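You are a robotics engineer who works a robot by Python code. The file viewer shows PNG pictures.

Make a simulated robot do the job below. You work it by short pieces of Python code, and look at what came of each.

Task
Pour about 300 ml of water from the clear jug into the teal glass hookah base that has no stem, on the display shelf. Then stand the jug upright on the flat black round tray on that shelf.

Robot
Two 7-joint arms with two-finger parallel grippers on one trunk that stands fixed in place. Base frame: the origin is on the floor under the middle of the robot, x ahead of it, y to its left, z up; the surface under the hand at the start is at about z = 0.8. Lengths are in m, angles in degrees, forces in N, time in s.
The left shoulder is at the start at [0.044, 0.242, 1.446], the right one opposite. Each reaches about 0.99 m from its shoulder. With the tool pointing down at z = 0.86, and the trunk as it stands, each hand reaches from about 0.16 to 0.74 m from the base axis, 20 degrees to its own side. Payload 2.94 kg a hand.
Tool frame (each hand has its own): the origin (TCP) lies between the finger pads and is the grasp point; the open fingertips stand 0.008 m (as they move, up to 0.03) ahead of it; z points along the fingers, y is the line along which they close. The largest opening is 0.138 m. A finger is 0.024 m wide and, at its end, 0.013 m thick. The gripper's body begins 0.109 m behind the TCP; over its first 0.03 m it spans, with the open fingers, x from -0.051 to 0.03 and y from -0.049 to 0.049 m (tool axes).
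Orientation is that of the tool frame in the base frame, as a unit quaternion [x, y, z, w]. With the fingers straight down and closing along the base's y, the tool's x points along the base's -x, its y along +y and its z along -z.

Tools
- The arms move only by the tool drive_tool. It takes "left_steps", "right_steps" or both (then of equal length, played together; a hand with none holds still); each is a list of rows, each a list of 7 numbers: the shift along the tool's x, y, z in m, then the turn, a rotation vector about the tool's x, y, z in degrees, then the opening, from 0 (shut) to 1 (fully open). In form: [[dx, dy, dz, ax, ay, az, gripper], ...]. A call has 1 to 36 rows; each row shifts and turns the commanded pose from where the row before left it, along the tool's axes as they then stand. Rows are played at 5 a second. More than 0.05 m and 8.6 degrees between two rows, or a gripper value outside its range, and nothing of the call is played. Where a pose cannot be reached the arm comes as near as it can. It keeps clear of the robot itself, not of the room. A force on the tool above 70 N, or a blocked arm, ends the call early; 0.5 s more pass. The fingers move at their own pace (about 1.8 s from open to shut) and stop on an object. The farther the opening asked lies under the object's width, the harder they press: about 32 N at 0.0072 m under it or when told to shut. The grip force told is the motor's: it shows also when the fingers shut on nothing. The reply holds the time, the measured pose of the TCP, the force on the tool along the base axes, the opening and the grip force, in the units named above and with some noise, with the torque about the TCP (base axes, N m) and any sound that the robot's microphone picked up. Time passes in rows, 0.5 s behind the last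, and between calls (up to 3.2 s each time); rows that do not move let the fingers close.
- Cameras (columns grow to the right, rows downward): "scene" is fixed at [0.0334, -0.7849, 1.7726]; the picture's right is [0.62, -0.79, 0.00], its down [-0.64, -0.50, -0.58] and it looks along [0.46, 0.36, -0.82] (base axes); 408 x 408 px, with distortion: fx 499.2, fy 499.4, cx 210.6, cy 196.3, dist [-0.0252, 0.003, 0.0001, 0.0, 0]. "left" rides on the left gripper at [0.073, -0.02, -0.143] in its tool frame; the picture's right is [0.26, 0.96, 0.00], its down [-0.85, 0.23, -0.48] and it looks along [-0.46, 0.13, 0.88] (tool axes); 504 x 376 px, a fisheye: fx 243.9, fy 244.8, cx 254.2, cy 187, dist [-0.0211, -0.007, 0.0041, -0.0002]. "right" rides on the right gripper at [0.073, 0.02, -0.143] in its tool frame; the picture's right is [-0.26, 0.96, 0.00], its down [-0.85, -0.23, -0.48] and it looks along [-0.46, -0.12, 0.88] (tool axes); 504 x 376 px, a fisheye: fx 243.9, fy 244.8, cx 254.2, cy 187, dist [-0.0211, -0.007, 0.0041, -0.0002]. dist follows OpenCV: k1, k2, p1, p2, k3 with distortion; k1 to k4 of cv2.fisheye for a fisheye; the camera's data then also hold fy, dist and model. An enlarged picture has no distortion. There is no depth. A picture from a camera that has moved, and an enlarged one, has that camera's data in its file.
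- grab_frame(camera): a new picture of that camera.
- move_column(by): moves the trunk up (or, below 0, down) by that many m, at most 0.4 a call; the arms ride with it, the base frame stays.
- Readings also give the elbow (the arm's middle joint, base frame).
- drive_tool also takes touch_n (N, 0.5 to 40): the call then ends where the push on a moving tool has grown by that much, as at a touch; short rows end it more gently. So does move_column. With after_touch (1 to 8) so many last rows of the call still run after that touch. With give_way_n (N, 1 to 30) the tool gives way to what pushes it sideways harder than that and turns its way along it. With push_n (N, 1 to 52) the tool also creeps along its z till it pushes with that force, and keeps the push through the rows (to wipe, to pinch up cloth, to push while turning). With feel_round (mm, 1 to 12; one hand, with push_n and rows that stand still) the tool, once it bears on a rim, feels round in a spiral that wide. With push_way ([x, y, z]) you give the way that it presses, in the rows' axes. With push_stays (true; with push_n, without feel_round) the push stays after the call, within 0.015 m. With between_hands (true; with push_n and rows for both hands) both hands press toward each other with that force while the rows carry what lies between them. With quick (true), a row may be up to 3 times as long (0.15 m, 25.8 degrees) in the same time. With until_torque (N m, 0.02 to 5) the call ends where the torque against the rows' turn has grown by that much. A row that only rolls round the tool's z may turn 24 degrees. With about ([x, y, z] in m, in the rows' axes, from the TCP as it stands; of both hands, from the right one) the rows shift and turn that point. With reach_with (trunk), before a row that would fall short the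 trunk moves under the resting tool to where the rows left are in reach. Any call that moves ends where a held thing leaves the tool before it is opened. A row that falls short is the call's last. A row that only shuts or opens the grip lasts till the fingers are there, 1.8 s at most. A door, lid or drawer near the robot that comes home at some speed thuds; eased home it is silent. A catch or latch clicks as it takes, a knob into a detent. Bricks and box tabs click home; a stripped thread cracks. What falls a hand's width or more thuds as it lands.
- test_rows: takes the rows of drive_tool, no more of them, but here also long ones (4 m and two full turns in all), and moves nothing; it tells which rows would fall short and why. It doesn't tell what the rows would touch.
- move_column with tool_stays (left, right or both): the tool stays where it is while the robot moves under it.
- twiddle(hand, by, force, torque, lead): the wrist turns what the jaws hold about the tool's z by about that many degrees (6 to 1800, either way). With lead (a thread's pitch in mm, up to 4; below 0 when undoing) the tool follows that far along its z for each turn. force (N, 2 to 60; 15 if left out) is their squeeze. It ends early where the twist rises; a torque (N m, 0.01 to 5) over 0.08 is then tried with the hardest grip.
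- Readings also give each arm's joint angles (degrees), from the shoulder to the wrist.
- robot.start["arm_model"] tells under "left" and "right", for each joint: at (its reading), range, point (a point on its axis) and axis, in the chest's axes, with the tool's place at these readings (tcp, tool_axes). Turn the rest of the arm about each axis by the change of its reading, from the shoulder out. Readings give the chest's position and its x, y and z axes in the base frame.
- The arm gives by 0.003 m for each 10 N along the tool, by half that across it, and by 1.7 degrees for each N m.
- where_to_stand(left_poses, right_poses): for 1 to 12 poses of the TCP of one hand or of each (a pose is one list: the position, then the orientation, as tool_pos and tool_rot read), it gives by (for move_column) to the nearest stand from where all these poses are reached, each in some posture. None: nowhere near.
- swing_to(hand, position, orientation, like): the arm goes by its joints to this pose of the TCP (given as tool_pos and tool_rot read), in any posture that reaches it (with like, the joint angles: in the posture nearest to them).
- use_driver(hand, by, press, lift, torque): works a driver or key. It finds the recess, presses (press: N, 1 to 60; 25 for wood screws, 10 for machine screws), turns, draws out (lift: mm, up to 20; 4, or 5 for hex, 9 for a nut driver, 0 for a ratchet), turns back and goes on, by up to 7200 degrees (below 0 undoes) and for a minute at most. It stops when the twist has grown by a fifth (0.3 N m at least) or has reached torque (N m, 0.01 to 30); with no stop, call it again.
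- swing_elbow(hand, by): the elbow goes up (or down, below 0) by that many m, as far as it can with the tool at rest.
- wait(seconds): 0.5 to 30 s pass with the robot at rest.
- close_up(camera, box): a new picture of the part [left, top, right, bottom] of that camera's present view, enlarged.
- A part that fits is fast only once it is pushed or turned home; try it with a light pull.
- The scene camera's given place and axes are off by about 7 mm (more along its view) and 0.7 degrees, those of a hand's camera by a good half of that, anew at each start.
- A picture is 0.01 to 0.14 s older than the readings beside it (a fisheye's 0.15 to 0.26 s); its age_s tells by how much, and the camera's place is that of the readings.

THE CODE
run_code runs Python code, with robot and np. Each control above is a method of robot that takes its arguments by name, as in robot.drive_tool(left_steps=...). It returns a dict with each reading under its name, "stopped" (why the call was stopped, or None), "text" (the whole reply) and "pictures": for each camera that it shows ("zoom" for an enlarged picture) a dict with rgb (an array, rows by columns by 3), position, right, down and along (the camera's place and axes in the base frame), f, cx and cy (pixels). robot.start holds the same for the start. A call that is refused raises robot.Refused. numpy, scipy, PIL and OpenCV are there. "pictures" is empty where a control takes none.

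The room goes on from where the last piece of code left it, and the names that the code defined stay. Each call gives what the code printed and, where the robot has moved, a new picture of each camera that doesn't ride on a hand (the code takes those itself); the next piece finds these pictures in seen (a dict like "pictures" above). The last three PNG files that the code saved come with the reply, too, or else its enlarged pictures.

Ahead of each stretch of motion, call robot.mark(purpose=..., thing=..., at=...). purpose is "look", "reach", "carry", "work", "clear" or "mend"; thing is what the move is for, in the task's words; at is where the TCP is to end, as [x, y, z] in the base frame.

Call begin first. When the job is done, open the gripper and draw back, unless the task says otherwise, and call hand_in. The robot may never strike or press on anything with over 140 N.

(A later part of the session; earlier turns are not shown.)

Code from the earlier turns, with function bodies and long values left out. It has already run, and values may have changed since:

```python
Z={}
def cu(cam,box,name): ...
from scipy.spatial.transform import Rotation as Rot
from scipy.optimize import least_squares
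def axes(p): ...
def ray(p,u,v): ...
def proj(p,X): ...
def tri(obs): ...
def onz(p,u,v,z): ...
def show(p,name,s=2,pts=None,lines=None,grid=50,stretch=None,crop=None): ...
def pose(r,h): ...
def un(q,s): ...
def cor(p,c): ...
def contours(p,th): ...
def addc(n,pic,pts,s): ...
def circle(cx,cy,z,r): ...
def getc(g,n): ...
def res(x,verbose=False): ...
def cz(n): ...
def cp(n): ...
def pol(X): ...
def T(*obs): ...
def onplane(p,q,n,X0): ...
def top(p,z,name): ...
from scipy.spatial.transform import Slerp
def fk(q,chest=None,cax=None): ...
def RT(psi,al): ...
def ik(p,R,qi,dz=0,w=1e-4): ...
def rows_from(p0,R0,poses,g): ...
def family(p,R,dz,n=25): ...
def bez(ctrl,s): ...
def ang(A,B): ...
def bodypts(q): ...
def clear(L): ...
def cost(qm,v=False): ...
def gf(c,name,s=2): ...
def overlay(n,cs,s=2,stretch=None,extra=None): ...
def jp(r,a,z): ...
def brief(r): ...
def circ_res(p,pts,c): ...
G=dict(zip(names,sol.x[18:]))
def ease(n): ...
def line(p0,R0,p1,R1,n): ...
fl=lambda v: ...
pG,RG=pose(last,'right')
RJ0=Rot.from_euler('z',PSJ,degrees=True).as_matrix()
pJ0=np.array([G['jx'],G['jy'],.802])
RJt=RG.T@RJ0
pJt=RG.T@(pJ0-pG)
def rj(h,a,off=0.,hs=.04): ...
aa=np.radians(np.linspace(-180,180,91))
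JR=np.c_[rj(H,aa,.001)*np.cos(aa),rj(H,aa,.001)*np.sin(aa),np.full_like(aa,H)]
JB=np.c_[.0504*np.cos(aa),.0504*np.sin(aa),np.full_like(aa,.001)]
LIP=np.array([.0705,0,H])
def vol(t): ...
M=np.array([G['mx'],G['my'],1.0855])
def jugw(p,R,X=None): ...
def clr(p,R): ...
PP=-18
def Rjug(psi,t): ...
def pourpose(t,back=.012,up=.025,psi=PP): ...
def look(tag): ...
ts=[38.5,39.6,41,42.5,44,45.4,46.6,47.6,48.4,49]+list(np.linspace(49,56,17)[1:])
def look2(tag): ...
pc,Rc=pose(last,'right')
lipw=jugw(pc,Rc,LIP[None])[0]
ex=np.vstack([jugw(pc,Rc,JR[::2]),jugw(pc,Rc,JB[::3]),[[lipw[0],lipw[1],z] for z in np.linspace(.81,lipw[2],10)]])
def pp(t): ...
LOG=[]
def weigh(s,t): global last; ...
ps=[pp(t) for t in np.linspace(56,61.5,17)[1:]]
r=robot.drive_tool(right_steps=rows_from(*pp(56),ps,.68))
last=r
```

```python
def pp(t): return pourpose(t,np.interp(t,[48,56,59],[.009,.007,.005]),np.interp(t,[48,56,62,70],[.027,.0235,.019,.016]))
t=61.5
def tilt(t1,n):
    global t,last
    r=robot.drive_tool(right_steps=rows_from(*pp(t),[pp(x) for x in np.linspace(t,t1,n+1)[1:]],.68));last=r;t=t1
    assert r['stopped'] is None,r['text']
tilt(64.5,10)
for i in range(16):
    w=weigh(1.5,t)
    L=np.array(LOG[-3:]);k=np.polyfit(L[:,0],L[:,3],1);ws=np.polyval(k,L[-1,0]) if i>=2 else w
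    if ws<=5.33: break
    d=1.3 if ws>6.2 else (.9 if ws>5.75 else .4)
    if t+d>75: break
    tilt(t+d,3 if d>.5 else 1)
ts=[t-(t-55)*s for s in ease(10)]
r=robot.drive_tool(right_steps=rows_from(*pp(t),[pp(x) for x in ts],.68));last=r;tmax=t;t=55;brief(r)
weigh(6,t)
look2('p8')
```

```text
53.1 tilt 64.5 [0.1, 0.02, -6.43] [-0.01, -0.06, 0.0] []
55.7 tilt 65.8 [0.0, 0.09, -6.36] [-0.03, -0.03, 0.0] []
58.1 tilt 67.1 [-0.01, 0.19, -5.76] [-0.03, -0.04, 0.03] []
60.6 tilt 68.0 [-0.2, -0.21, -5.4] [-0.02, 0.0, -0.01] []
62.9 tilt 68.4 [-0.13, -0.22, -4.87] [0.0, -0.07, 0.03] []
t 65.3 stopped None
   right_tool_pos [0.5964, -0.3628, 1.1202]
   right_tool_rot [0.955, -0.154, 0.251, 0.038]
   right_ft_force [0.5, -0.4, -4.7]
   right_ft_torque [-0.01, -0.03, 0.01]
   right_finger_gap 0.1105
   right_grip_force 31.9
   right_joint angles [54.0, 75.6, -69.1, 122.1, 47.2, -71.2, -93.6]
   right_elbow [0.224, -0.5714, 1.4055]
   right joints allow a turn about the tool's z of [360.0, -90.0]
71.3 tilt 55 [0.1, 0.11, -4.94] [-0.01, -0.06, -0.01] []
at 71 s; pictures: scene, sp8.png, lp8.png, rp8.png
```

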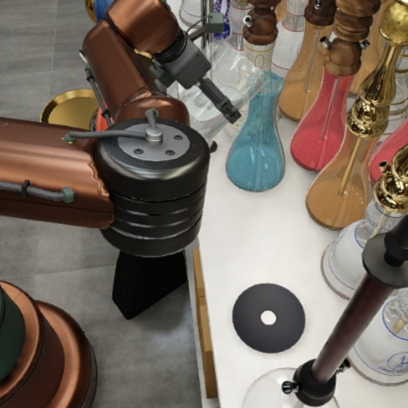

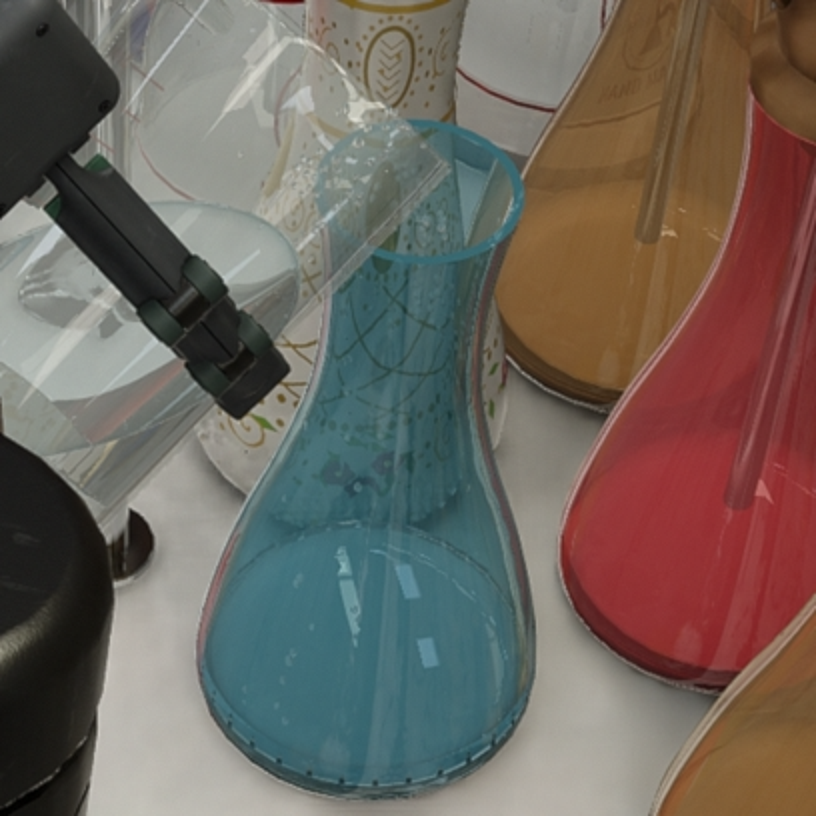

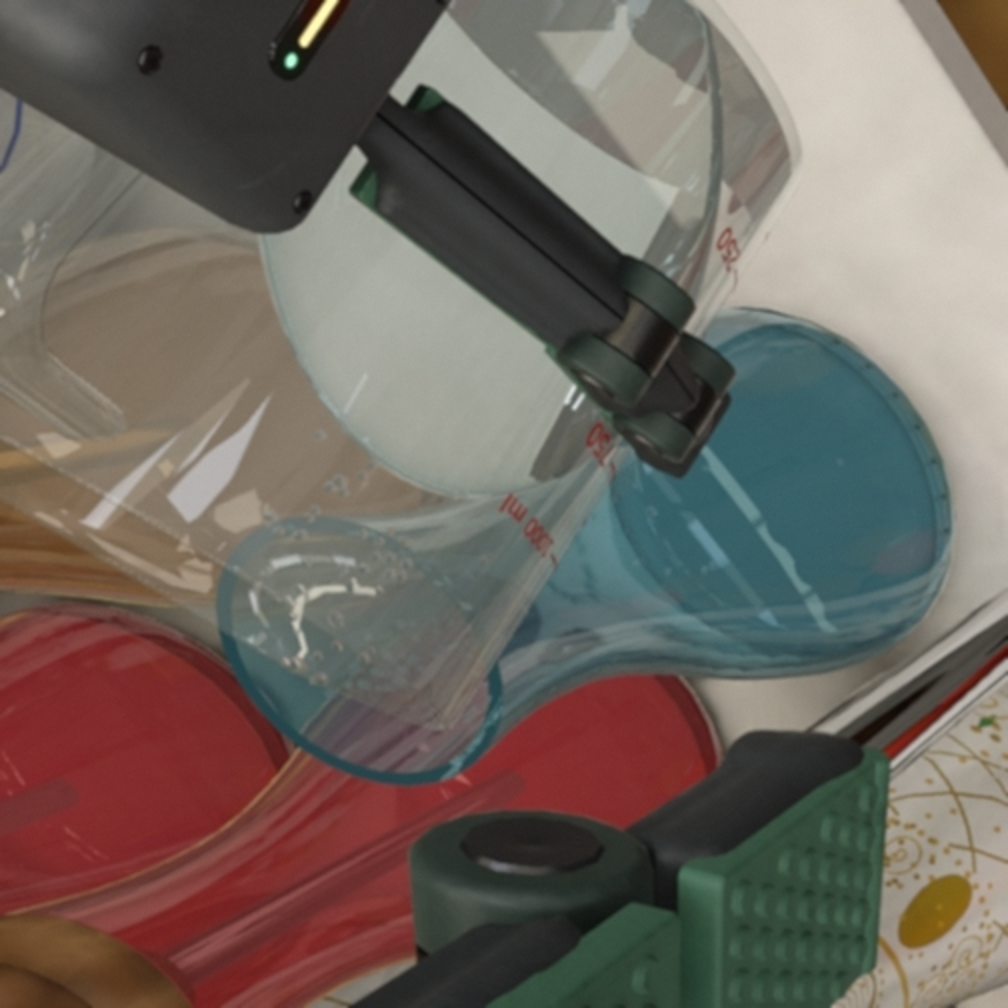

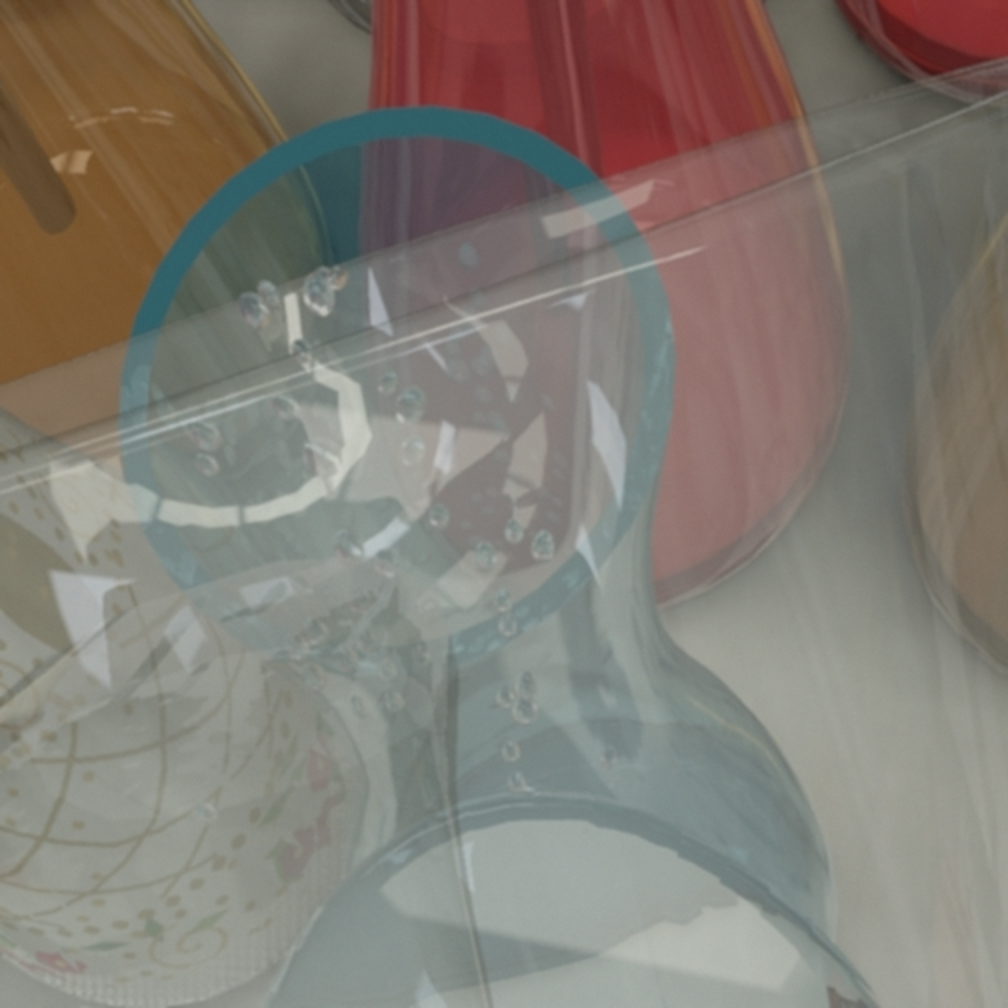

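```python
pc,Rc=pose(last,'right')
RJt0,pJt0=RG.T@RJ0,RG.T@(pJ0-pG)
def setslip(a,dx=0,dz=0):
    global RJt,pJt
    Q=Rot.from_euler('y',a,degrees=True).as_matrix();c=np.array([.006,0,.005])
    RJt=Q@RJt0;pJt=c+Q@(pJt0-c)+[dx,0,dz]
setslip(4)
print(Rot.from_matrix(Rc@RJt).as_euler('ZYX',degrees=True))
ex=np.vstack([jugw(pc,Rc,JR),jugw(pc,Rc,JB[::2])])
for c,box in [('left',[72,55,182,160]),('right',[100,5,380,310])]:
    n=c[0]+'p9';Z[n]=robot.close_up(camera=c,box=box)['pictures']['zoom'];overlay(n,['mouth'],extra=ex)
```

```text
[-18.0583  51.4884   0.2431]
at 71 s; pictures: lp9.png, rp9.png
```

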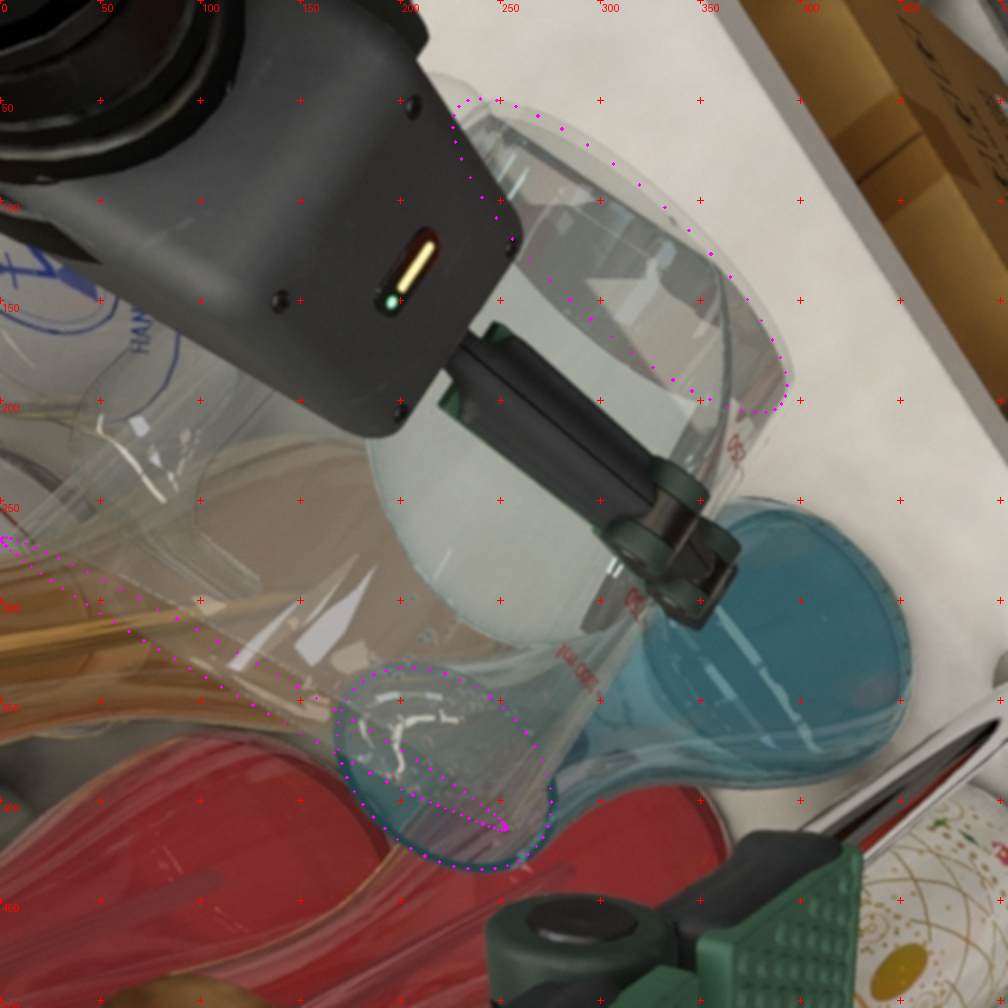

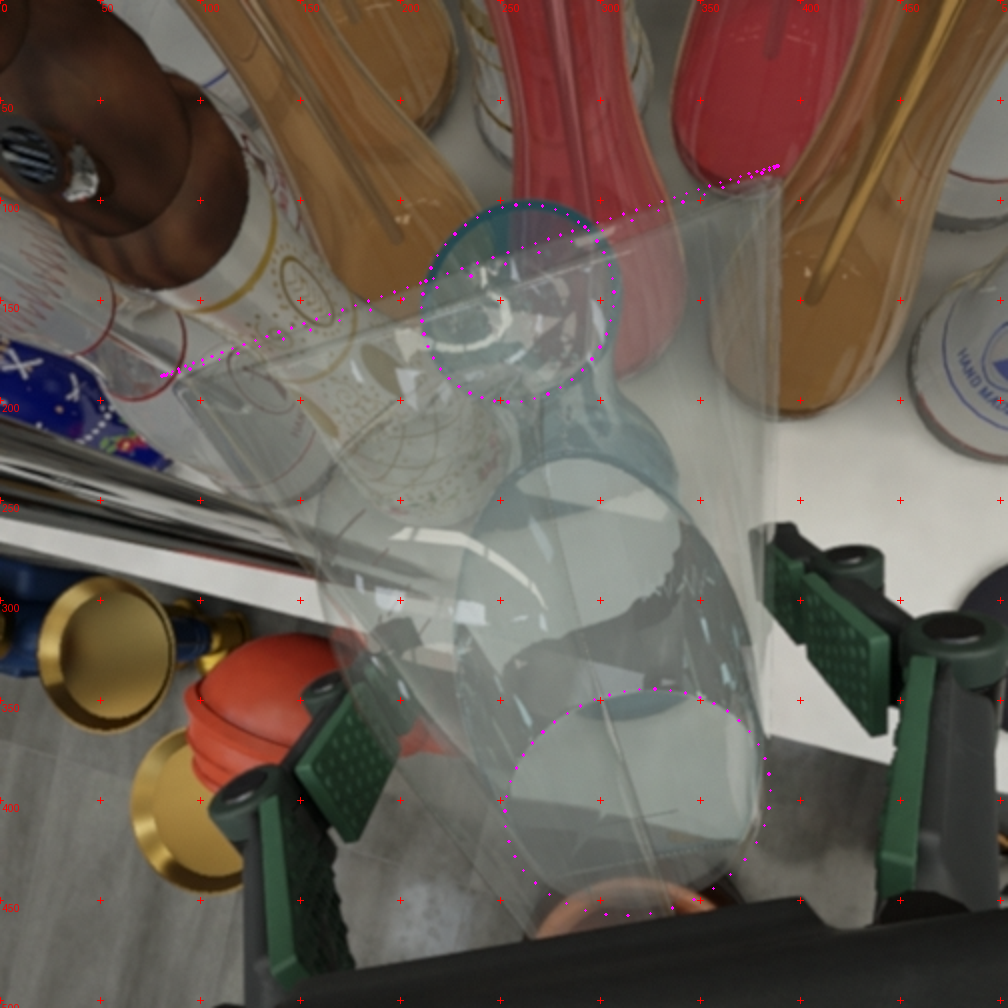

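```python
def poly_res(p,pts,X):
    Q=proj(p,X);A=Q[:-1];B=Q[1:];t=B-A;L=(t**2).sum(1)+1e-9
    e=pts[:,None]-A[None];s=np.clip((e*t).sum(2)/L,0,1);d=e-s[...,None]*t;D=np.linalg.norm(d,axis=2);k=D.argmin(1);i=np.arange(len(pts))
    return D[i,k]*np.sign(d[i,k,0]*t[k,1]-d[i,k,1]*t[k,0])
far=JR[np.abs(aa)<np.radians(115)];near=np.vstack([JR[aa>np.radians(105)],JR[aa<-np.radians(105)]])
obs=[('rp9',[(174,392),(250,373),(420,315),(560,263),(700,210),(778,178)],near),('rp9',[(300,338),(430,291),(610,225)],far),('rp9',[(650,689),(560,722),(510,790),(740,725)],JB),
('lp9',[(490,90),(560,117),(640,177),(720,255),(775,330),(794,380)],JB),('rp8',[(0,385),(130,338),(370,258),(640,178),(1008,58)],far)]
def f(x):
    setslip(*x);return np.concatenate([poly_res(cz(n),un(q,2),jugw(pc,Rc,X))*500/Z[n]['f'] for n,q,X in obs])
s=least_squares(f,[1,-.003,0],x_scale=[1,.001,.001]);print(s.x,s.fun.round(1));setslip(*s.x)
eul=Rot.from_matrix(Rc@RJt).as_euler('ZYX',degrees=True);print(eul)
TR=np.array([G['tx'],G['ty'],.803]);PT=-48
Rt=Rjug(PT,0)@RJt.T;pt=TR-Rt@pJt;print(pt)
pa=pt+[0,0,.025]
h=np.array([np.cos(np.radians(PP)),np.sin(np.radians(PP)),0])
ctrl=[pc,pc-h*.13+[0,0,-.025],pa+[0.01,0.01,.14],pa]
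ps=[]
for s_ in ease(33):
    k=np.clip(s_/.6,0,1);k=1-(1-k)**1.7
    k2=np.clip((s_-.1)/.85,0,1);k2=k2*k2*(3-2*k2)
    ps.append((bez(ctrl,s_),Rot.from_euler('ZYX',[eul[0]+(PT-eul[0])*k2,eul[1]*(1-k),eul[2]*(1-k)],degrees=True).as_matrix()@RJt.T))
print(np.array([clr(*x) for x in ps]).round(3));print(np.array([jugw(*x)[:,2].min() for x in ps]).round(3))
rows=rows_from(pc,Rc,ps,.68)
print(np.linalg.norm(np.array(rows)[:,:3],axis=1).round(3),np.linalg.norm(np.array(rows)[:,3:6],axis=1).round(1))
print(robot.test_rows(right_steps=rows_from(pc,Rc,ps+[(pt-[0,0,.005],Rt),(pt-Rt[:,2]*.15+[0,0,.02],Rt)],.68))['text'])
```

```text
[ 4.304  -0.0016 -0.0007] [-3.  -4.1 -0.8  2.5  3.8  2.3  5.5  5.4  0.1 -2.7  0.4 -0.1  0.6 -1.3 -1.   0.1 -0.2 -0.9 -1.9 -2.6 -2.8 -1.6  0.4 -2.6]
[-18.061   51.1844   0.2415]
[ 0.4149 -0.6396  0.8824]
[0.021 0.023 0.026 0.03  0.035 0.042 0.05  0.058 0.068 0.08  0.092 0.105 0.117 0.13  0.144 0.158 0.173 0.188 0.198 0.208 0.217 0.226 0.235 0.242 0.247 0.251
 0.254 0.256 0.257 0.258 0.259 0.259 0.259]
[1.028 1.027 1.025 1.023 1.021 1.018 1.015 1.012 1.009 1.006 1.003 0.999 0.995 0.991 0.985 0.979 0.971 0.962 0.952 0.941 0.929 0.917 0.905 0.893 0.881 0.87
 0.86  0.851 0.843 0.836 0.832 0.829 0.828]
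[0.001 0.003 0.004 0.006 0.007 0.008 0.01  0.011 0.012 0.014 0.016 0.018 0.019 0.021 0.023 0.024 0.024 0.024 0.024 0.023 0.022 0.02  0.019 0.017 0.015 0.013
 0.011 0.01  0.008 0.006 0.005 0.003 0.001] [0.3 1.  1.6 2.2 2.7 3.2 3.6 3.9 4.1 4.2 4.3 4.3 4.2 4.  3.8 3.5 3.2 2.8 2.4 2.2 2.  1.7 1.4 1.1 0.8 0.5 0.3 0.1 0.  0.  0.  0.  0. ]
every row is in reach
at 71 s; pictures: scene
```

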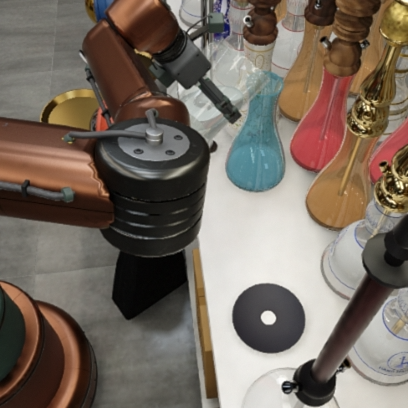

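```python
robot.mark(purpose='carry',thing='clear jug to the flat black round tray',at=fl(pt))
r=robot.drive_tool(right_steps=rows+[[0,0,0,0,0,0,.68]]*3);last=r;brief(r)
pc,Rc=pose(last,'right');print(Rot.from_matrix(Rc@RJt).as_euler('ZYX',degrees=True),pc+Rc@pJt)
ex=np.vstack([jugw(pc,Rc,JR[::2]),jugw(pc,Rc,JB[::2])])
for c,box in [('scene',[205,235,335,365]),('left',[60,0,140,70]),('right',[100,5,400,320])]:
    n=c[0]+'t10';Z[n]=robot.close_up(camera=c,box=box)['pictures']['zoom'];overlay(n,['tray'],extra=ex,s=3 if c=='scene' else 2)
```

```text
t 78.5 stopped None
   left_mean force [0.04, -0.36, 0.13]
   right_tool_pos [0.4166, -0.6416, 0.9066]
   right_tool_rot [0.694, -0.309, 0.594, 0.263]
   right_ft_force [0.4, 0.5, -5.6]
   right_mean force [0.18, -0.17, -5.06]
   right_ft_torque [0.01, 0.01, 0.02]
   right_finger_gap 0.1105
   right_grip_force 31.9
   right_joint angles [11.5, 63.8, -80.4, 82.1, -36.0, -83.5, -26.9]
   right_elbow [0.0901, -0.5683, 1.2387]
   right joints allow a turn about the tool's z of [220.0, -170.0]
[-47.9948  -0.4758   0.0428] [ 0.4196 -0.6448  0.8272]
at 79 s; pictures: scene, st10.png, lt10.png, rt10.png
```

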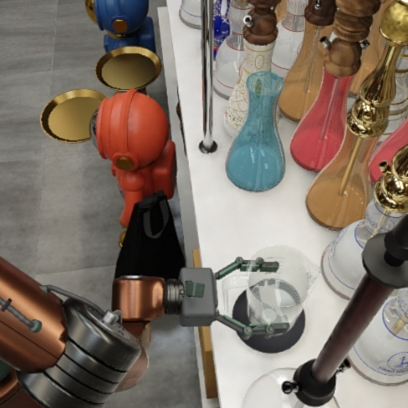

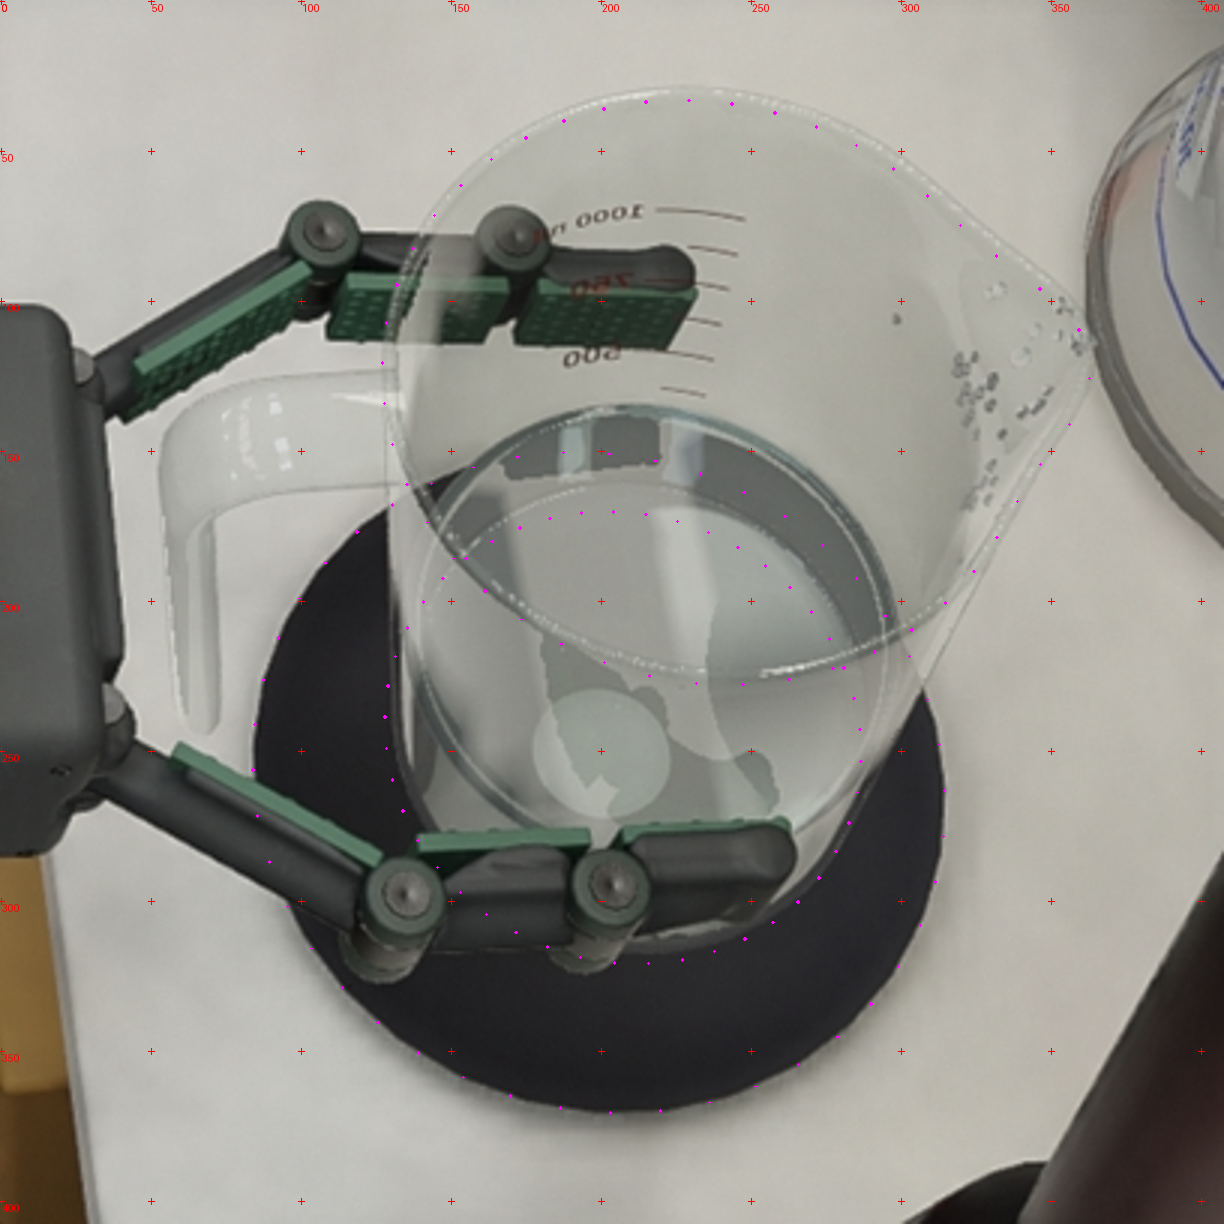

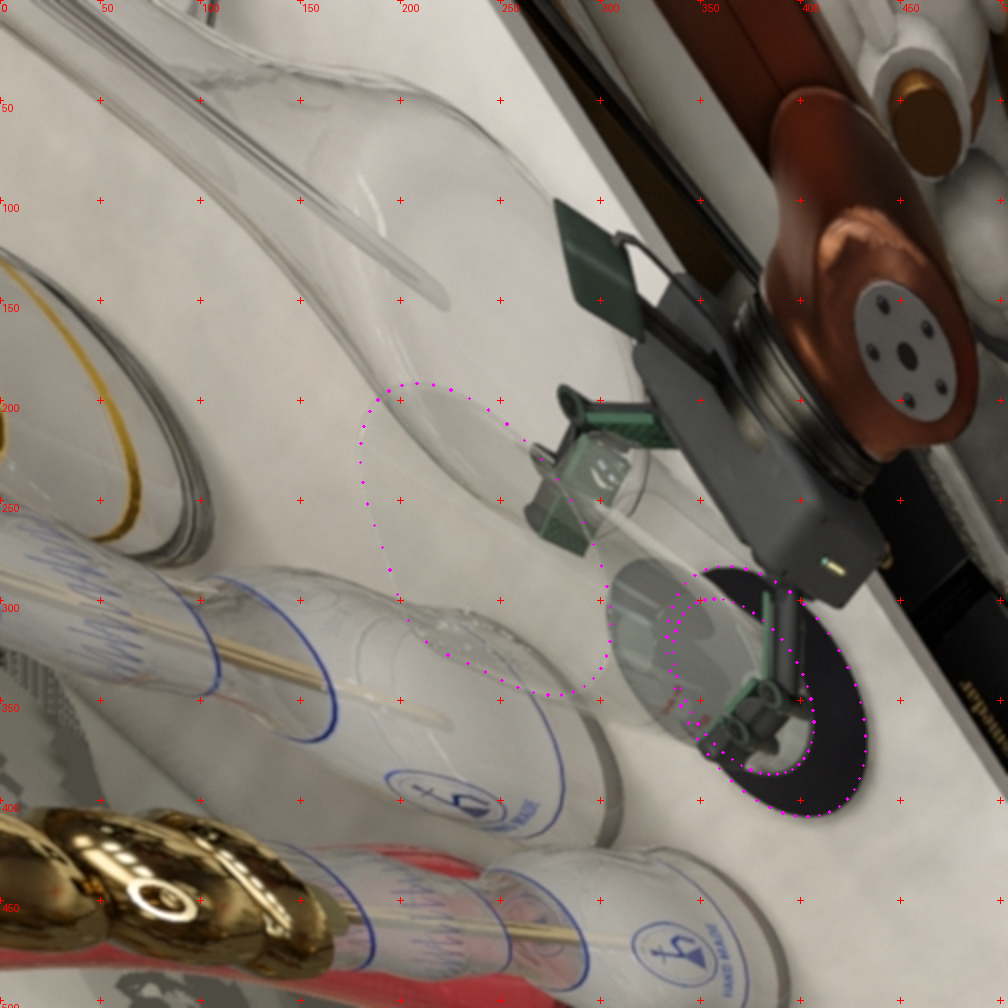

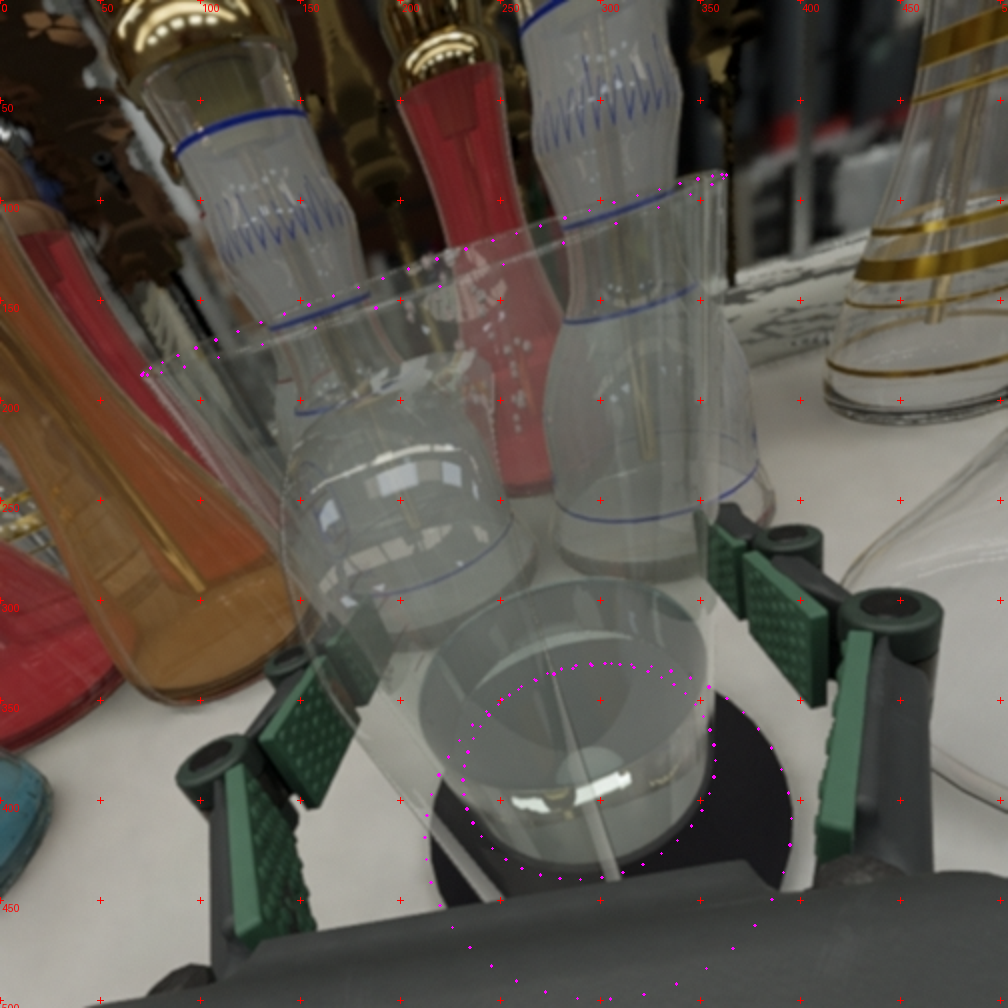

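```python
Rn=Rjug(PT,0)@RJt.T;s_=Slerp([0,1],Rot.from_matrix([Rc,Rn]))
dzs=np.cumsum([.002,.004,.004,.004,.003,.002]+[.001]*10)
ps=[(pc+np.array([-.002,.0015,0])*min(1,d/.017)-[0,0,d],s_(min(1,d/.017)).as_matrix()) for d in dzs]
r=robot.drive_tool(right_steps=rows_from(pc,Rc,ps,.68),touch_n=3.5);last=r;brief(r)
r=robot.wait(seconds=1);last=r;brief(r)
pc,Rc=pose(last,'right');print(Rot.from_matrix(Rc@RJt).as_euler('ZYX',degrees=True),pc+Rc@pJt)
ex=np.vstack([jugw(pc,Rc,JR[::2]),jugw(pc,Rc,JB[::2])])
for c,box in [('scene',[180,238,350,408]),('right',[100,5,500,330])]:
    n=c[0]+'t11';Z[n]=robot.close_up(camera=c,box=box)['pictures']['zoom'];overlay(n,['tray'],extra=ex,s=2)
```

```text
t 81.3 stopped stopped in row 11 (right hand): the force on the tool changed by as much as was asked; the commanded pose now lies on the row's line, as far along as the tool got
   right_tool_pos [0.4132, -0.6396, 0.8849]
   right_tool_rot [0.697, -0.31, 0.591, 0.262]
   right_ft_force [1.2, -0.6, -1.5]
   right_ft_torque [-0.02, 0.07, 0.02]
   right_finger_gap 0.1105
   right_grip_force 31.9
   right_joint angles [11.3, 61.3, -80.8, 78.2, -36.4, -82.2, -25.7]
   right_elbow [0.0887, -0.5579, 1.2221]
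   right joints allow a turn about the tool's z of [210.0, -170.0]
   stopped in row 11 (right hand) the force on the tool changed by as much as was asked; the commanded pose now lies on the row's line, as far along as the tool got
t 82.3 stopped None
   left_mean force [-0.15, -0.34, 0.04]
   right_tool_pos [0.4131, -0.6395, 0.8849]
   right_tool_rot [0.697, -0.311, 0.59, 0.262]
   right_ft_force [1.5, -0.6, -1.0]
   right_mean force [0.39, -0.78, -1.39]
   right_ft_torque [-0.04, 0.06, 0.04]
   right_finger_gap 0.1105
   right_grip_force 31.7
   right_joint angles [11.3, 61.2, -80.8, 78.2, -36.5, -82.2, -25.7]
   right_elbow [0.0887, -0.5579, 1.2221]
[-48.1001   0.1429   0.0248] [ 0.4156 -0.6421  0.8055]
at 82 s; pictures: scene, st11.png, rt11.png
```

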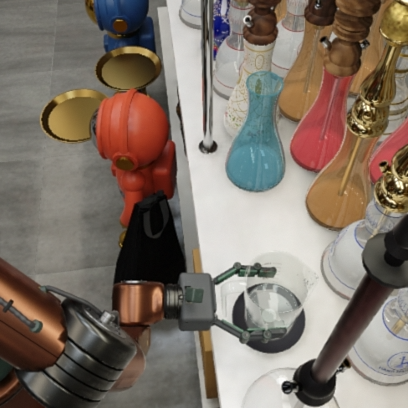

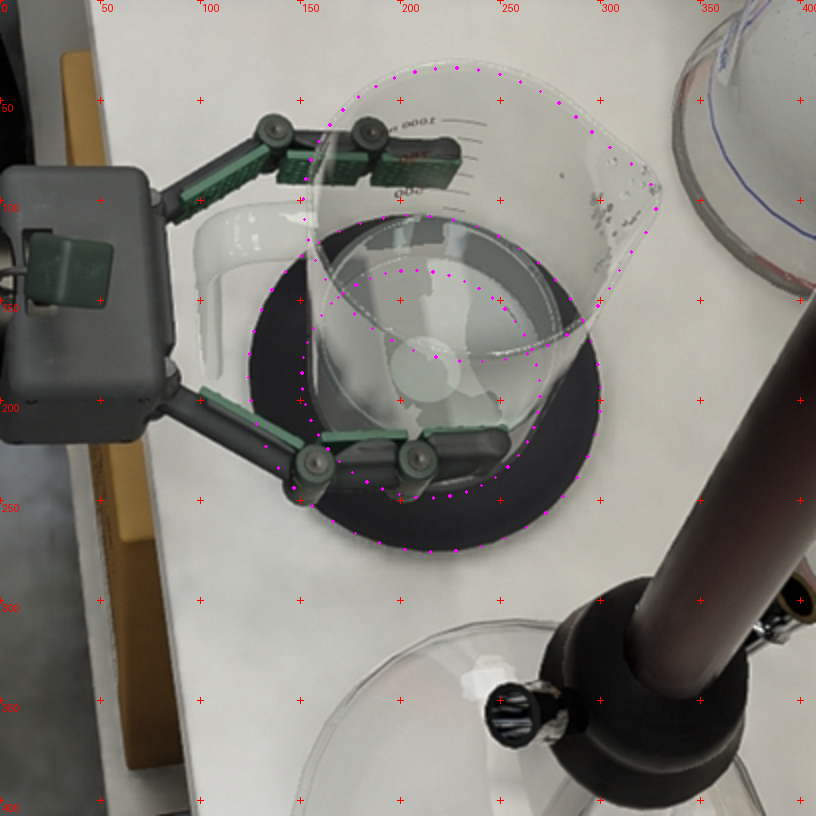

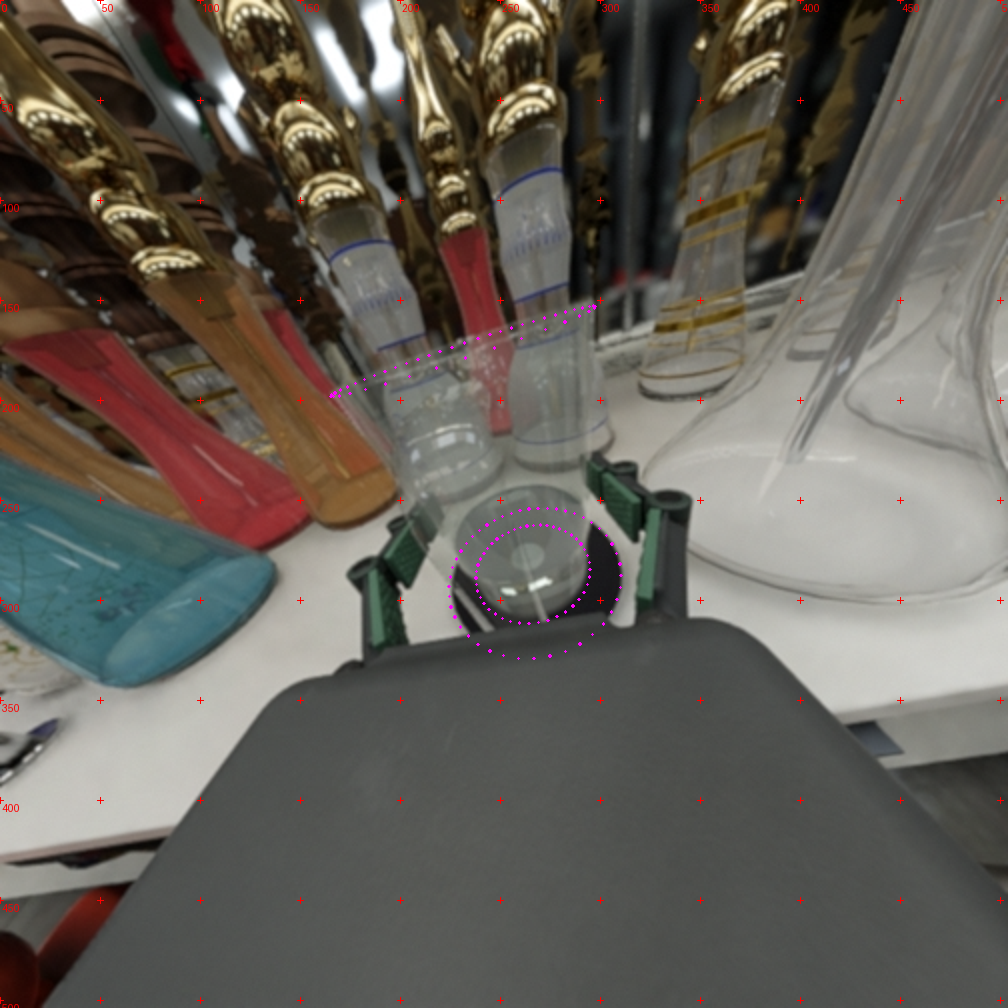

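```python
pe=pc-Rc[:,2]*.15+[0,0,.025]
robot.mark(purpose='clear',thing='clear jug',at=fl(pe))
p_=pc-[0,0,.0006]
rows=rows_from(pc,Rc,[(p_,Rc)],.68)+[[0,0,0,0,0,0,1]]+rows_from(p_,Rc,line(p_,Rc,pe,Rc,11),1)
r=robot.drive_tool(right_steps=rows);last=r;brief(r)
r=robot.wait(seconds=1.5);last=r
cu('scene',[218,245,328,355],'se');show(Z['se'],'se',3,grid=0)
gf('right','re')
cu('scene',[190,55,345,250],'se2');show(Z['se2'],'se2',2,grid=0)
```

```text
t 85.9 stopped None
   right_tool_pos [0.3124, -0.5289, 0.935]
   right_tool_rot [0.698, -0.311, 0.589, 0.261]
   right_ft_force [-0.3, 0.6, 0.5]
   right_ft_torque [0.01, -0.01, -0.02]
   right_finger_gap 0.1376
   right_grip_force 0.1
   right_joint angles [3.1, 62.6, -82.1, 102.2, -42.5, -103.5, -34.0]
   right_elbow [0.0419, -0.5657, 1.2235]
   right joints allow a turn about the tool's z of [230.0, -150.0]
se (408, 408, 3) {'position': array([ 0.0334, -0.7849,  1.7726]), 'right': array([ 0.616 , -0.7878,  0.    ]), 'down': array([-0.6423, -0.5022, -0.579 ]), 'along': array([ 0.4561,  0.3566, -0.8154]), 'f': 1842.3, 'cx': -27.2, 'cy': -179.6, 'age_s': 0.023}
se2 (408, 408, 3) {'position': array([ 0.0334, -0.7849,  1.7726]), 'right': array([ 0.616 , -0.7878,  0.    ]), 'down': array([-0.6423, -0.5022, -0.579 ]), 'along': array([ 0.4561,  0.3566, -0.8154]), 'f': 1041.7, 'cx': 84.7, 'cy': 295.7, 'age_s': 0.023}
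at 87 s; pictures: scene, se.png, re.png, se2.png
```

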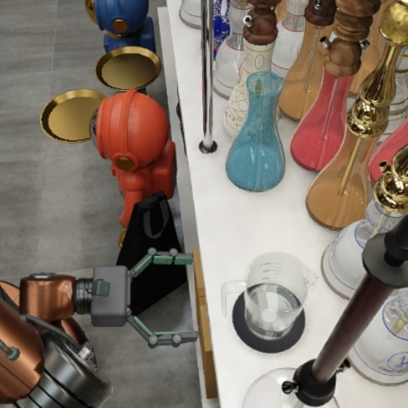

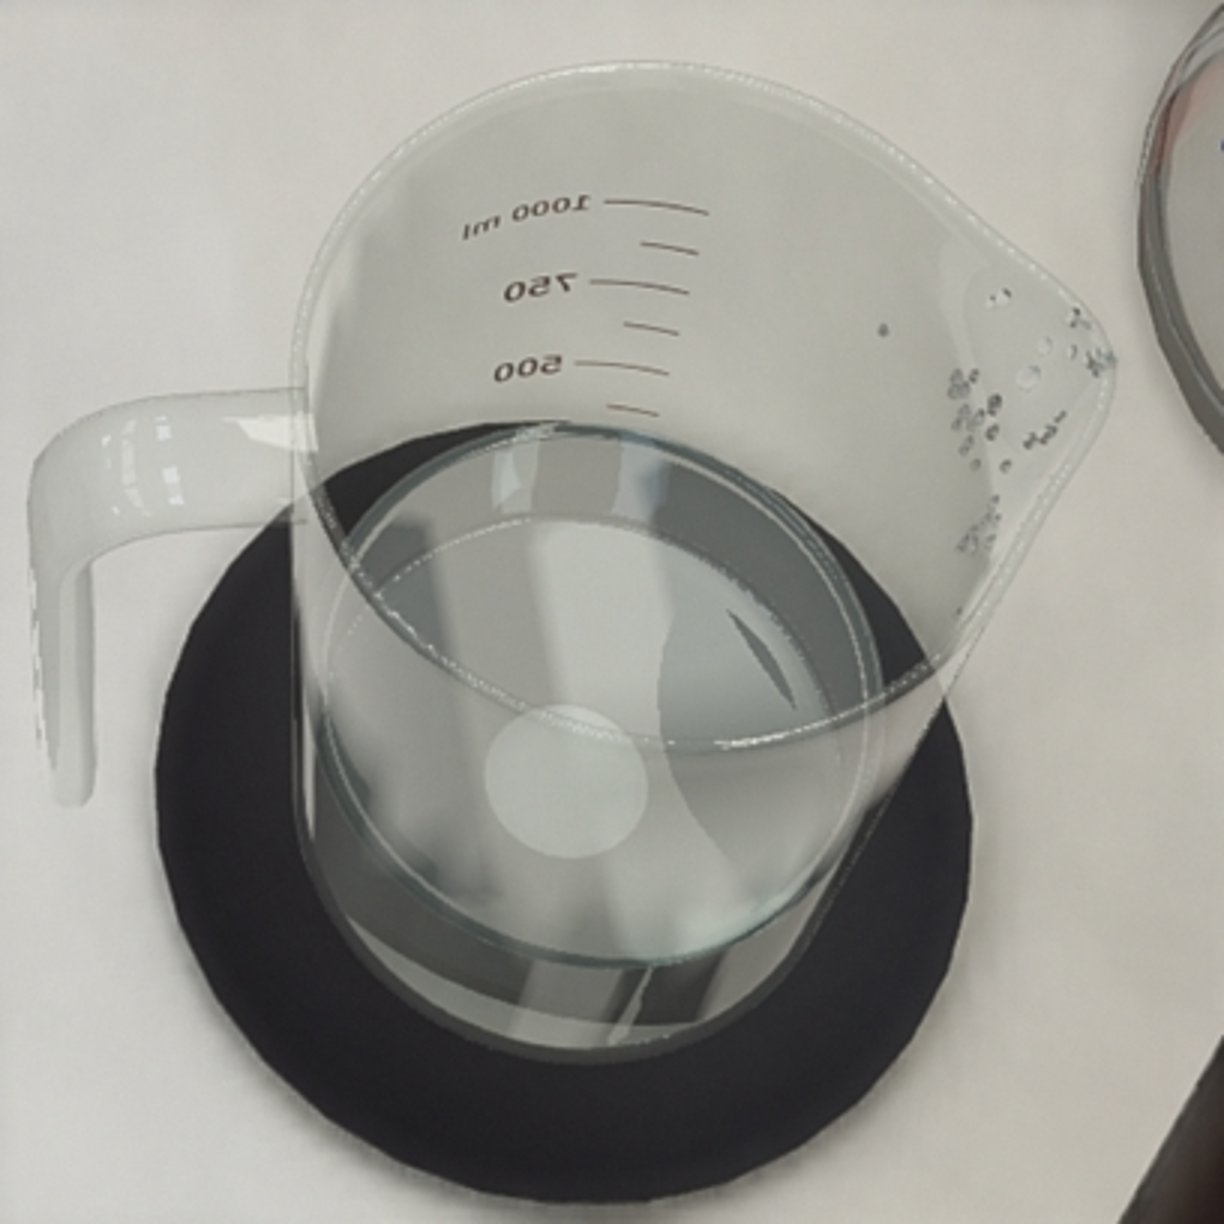

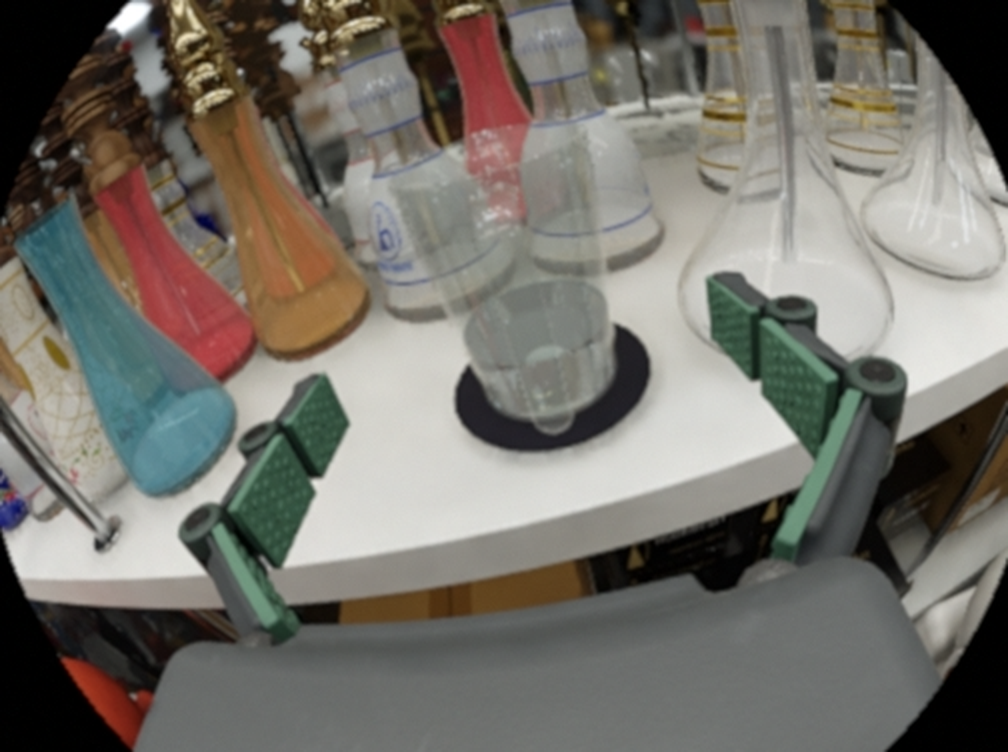

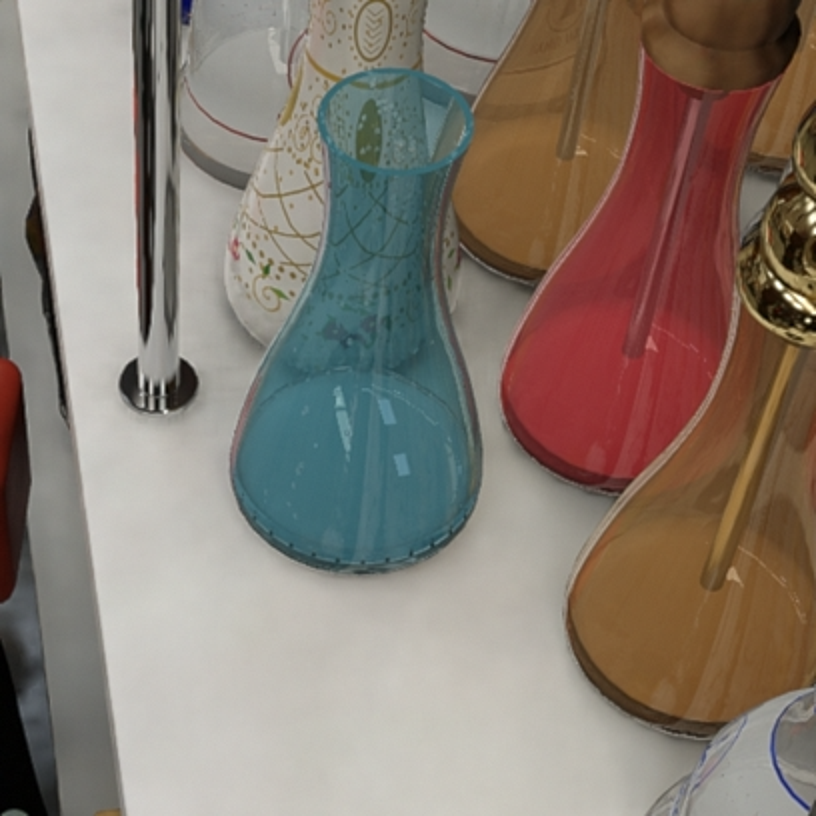

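```python
rim=un([(630,66),(500,92),(400,160),(325,255),(299,370),(320,500),(400,630),(500,700),(620,740),(740,742),(860,712),(760,85),(860,130)],3)
wat=un([(560,424),(470,441),(390,497),(335,585),(318,700),(360,840),(460,930),(600,967),(730,940),(820,860),(882,690),(850,580),(770,490),(670,440)],3)
bot=un([(600,1063),(480,1045),(380,975),(720,1035),(800,960)],3)
p=cz('se')
f=lambda x:np.r_[circ_res(p,rim,(x[0],x[1],x[2]+G['rimz']-G['botz'],G['rimr'])),circ_res(p,bot,(x[0],x[1],x[2],G['botr'])),circ_res(p,wat,(x[0],x[1],x[2]+x[3],x[4]))]
s=least_squares(f,[.4175,-.642,.806,.045,.05],x_scale=.01);print(s.x,s.fun.std())
hw=s.x[3];h0=G['watz']-G['botz'];r0,r1=G['watr'],s.x[4]
print('poured ml',np.pi*(h0-hw)*(r0*r0+r0*r1+r1*r1)/3*1e6)
```

```text
[ 0.4193 -0.6427  0.8068  0.0496  0.0501] 1.224199452313092
poured ml 294.8131597382135
at 87 s; pictures: none, as the robot has not moved
```

Request:
hand_in()

```text
Handed in.
```

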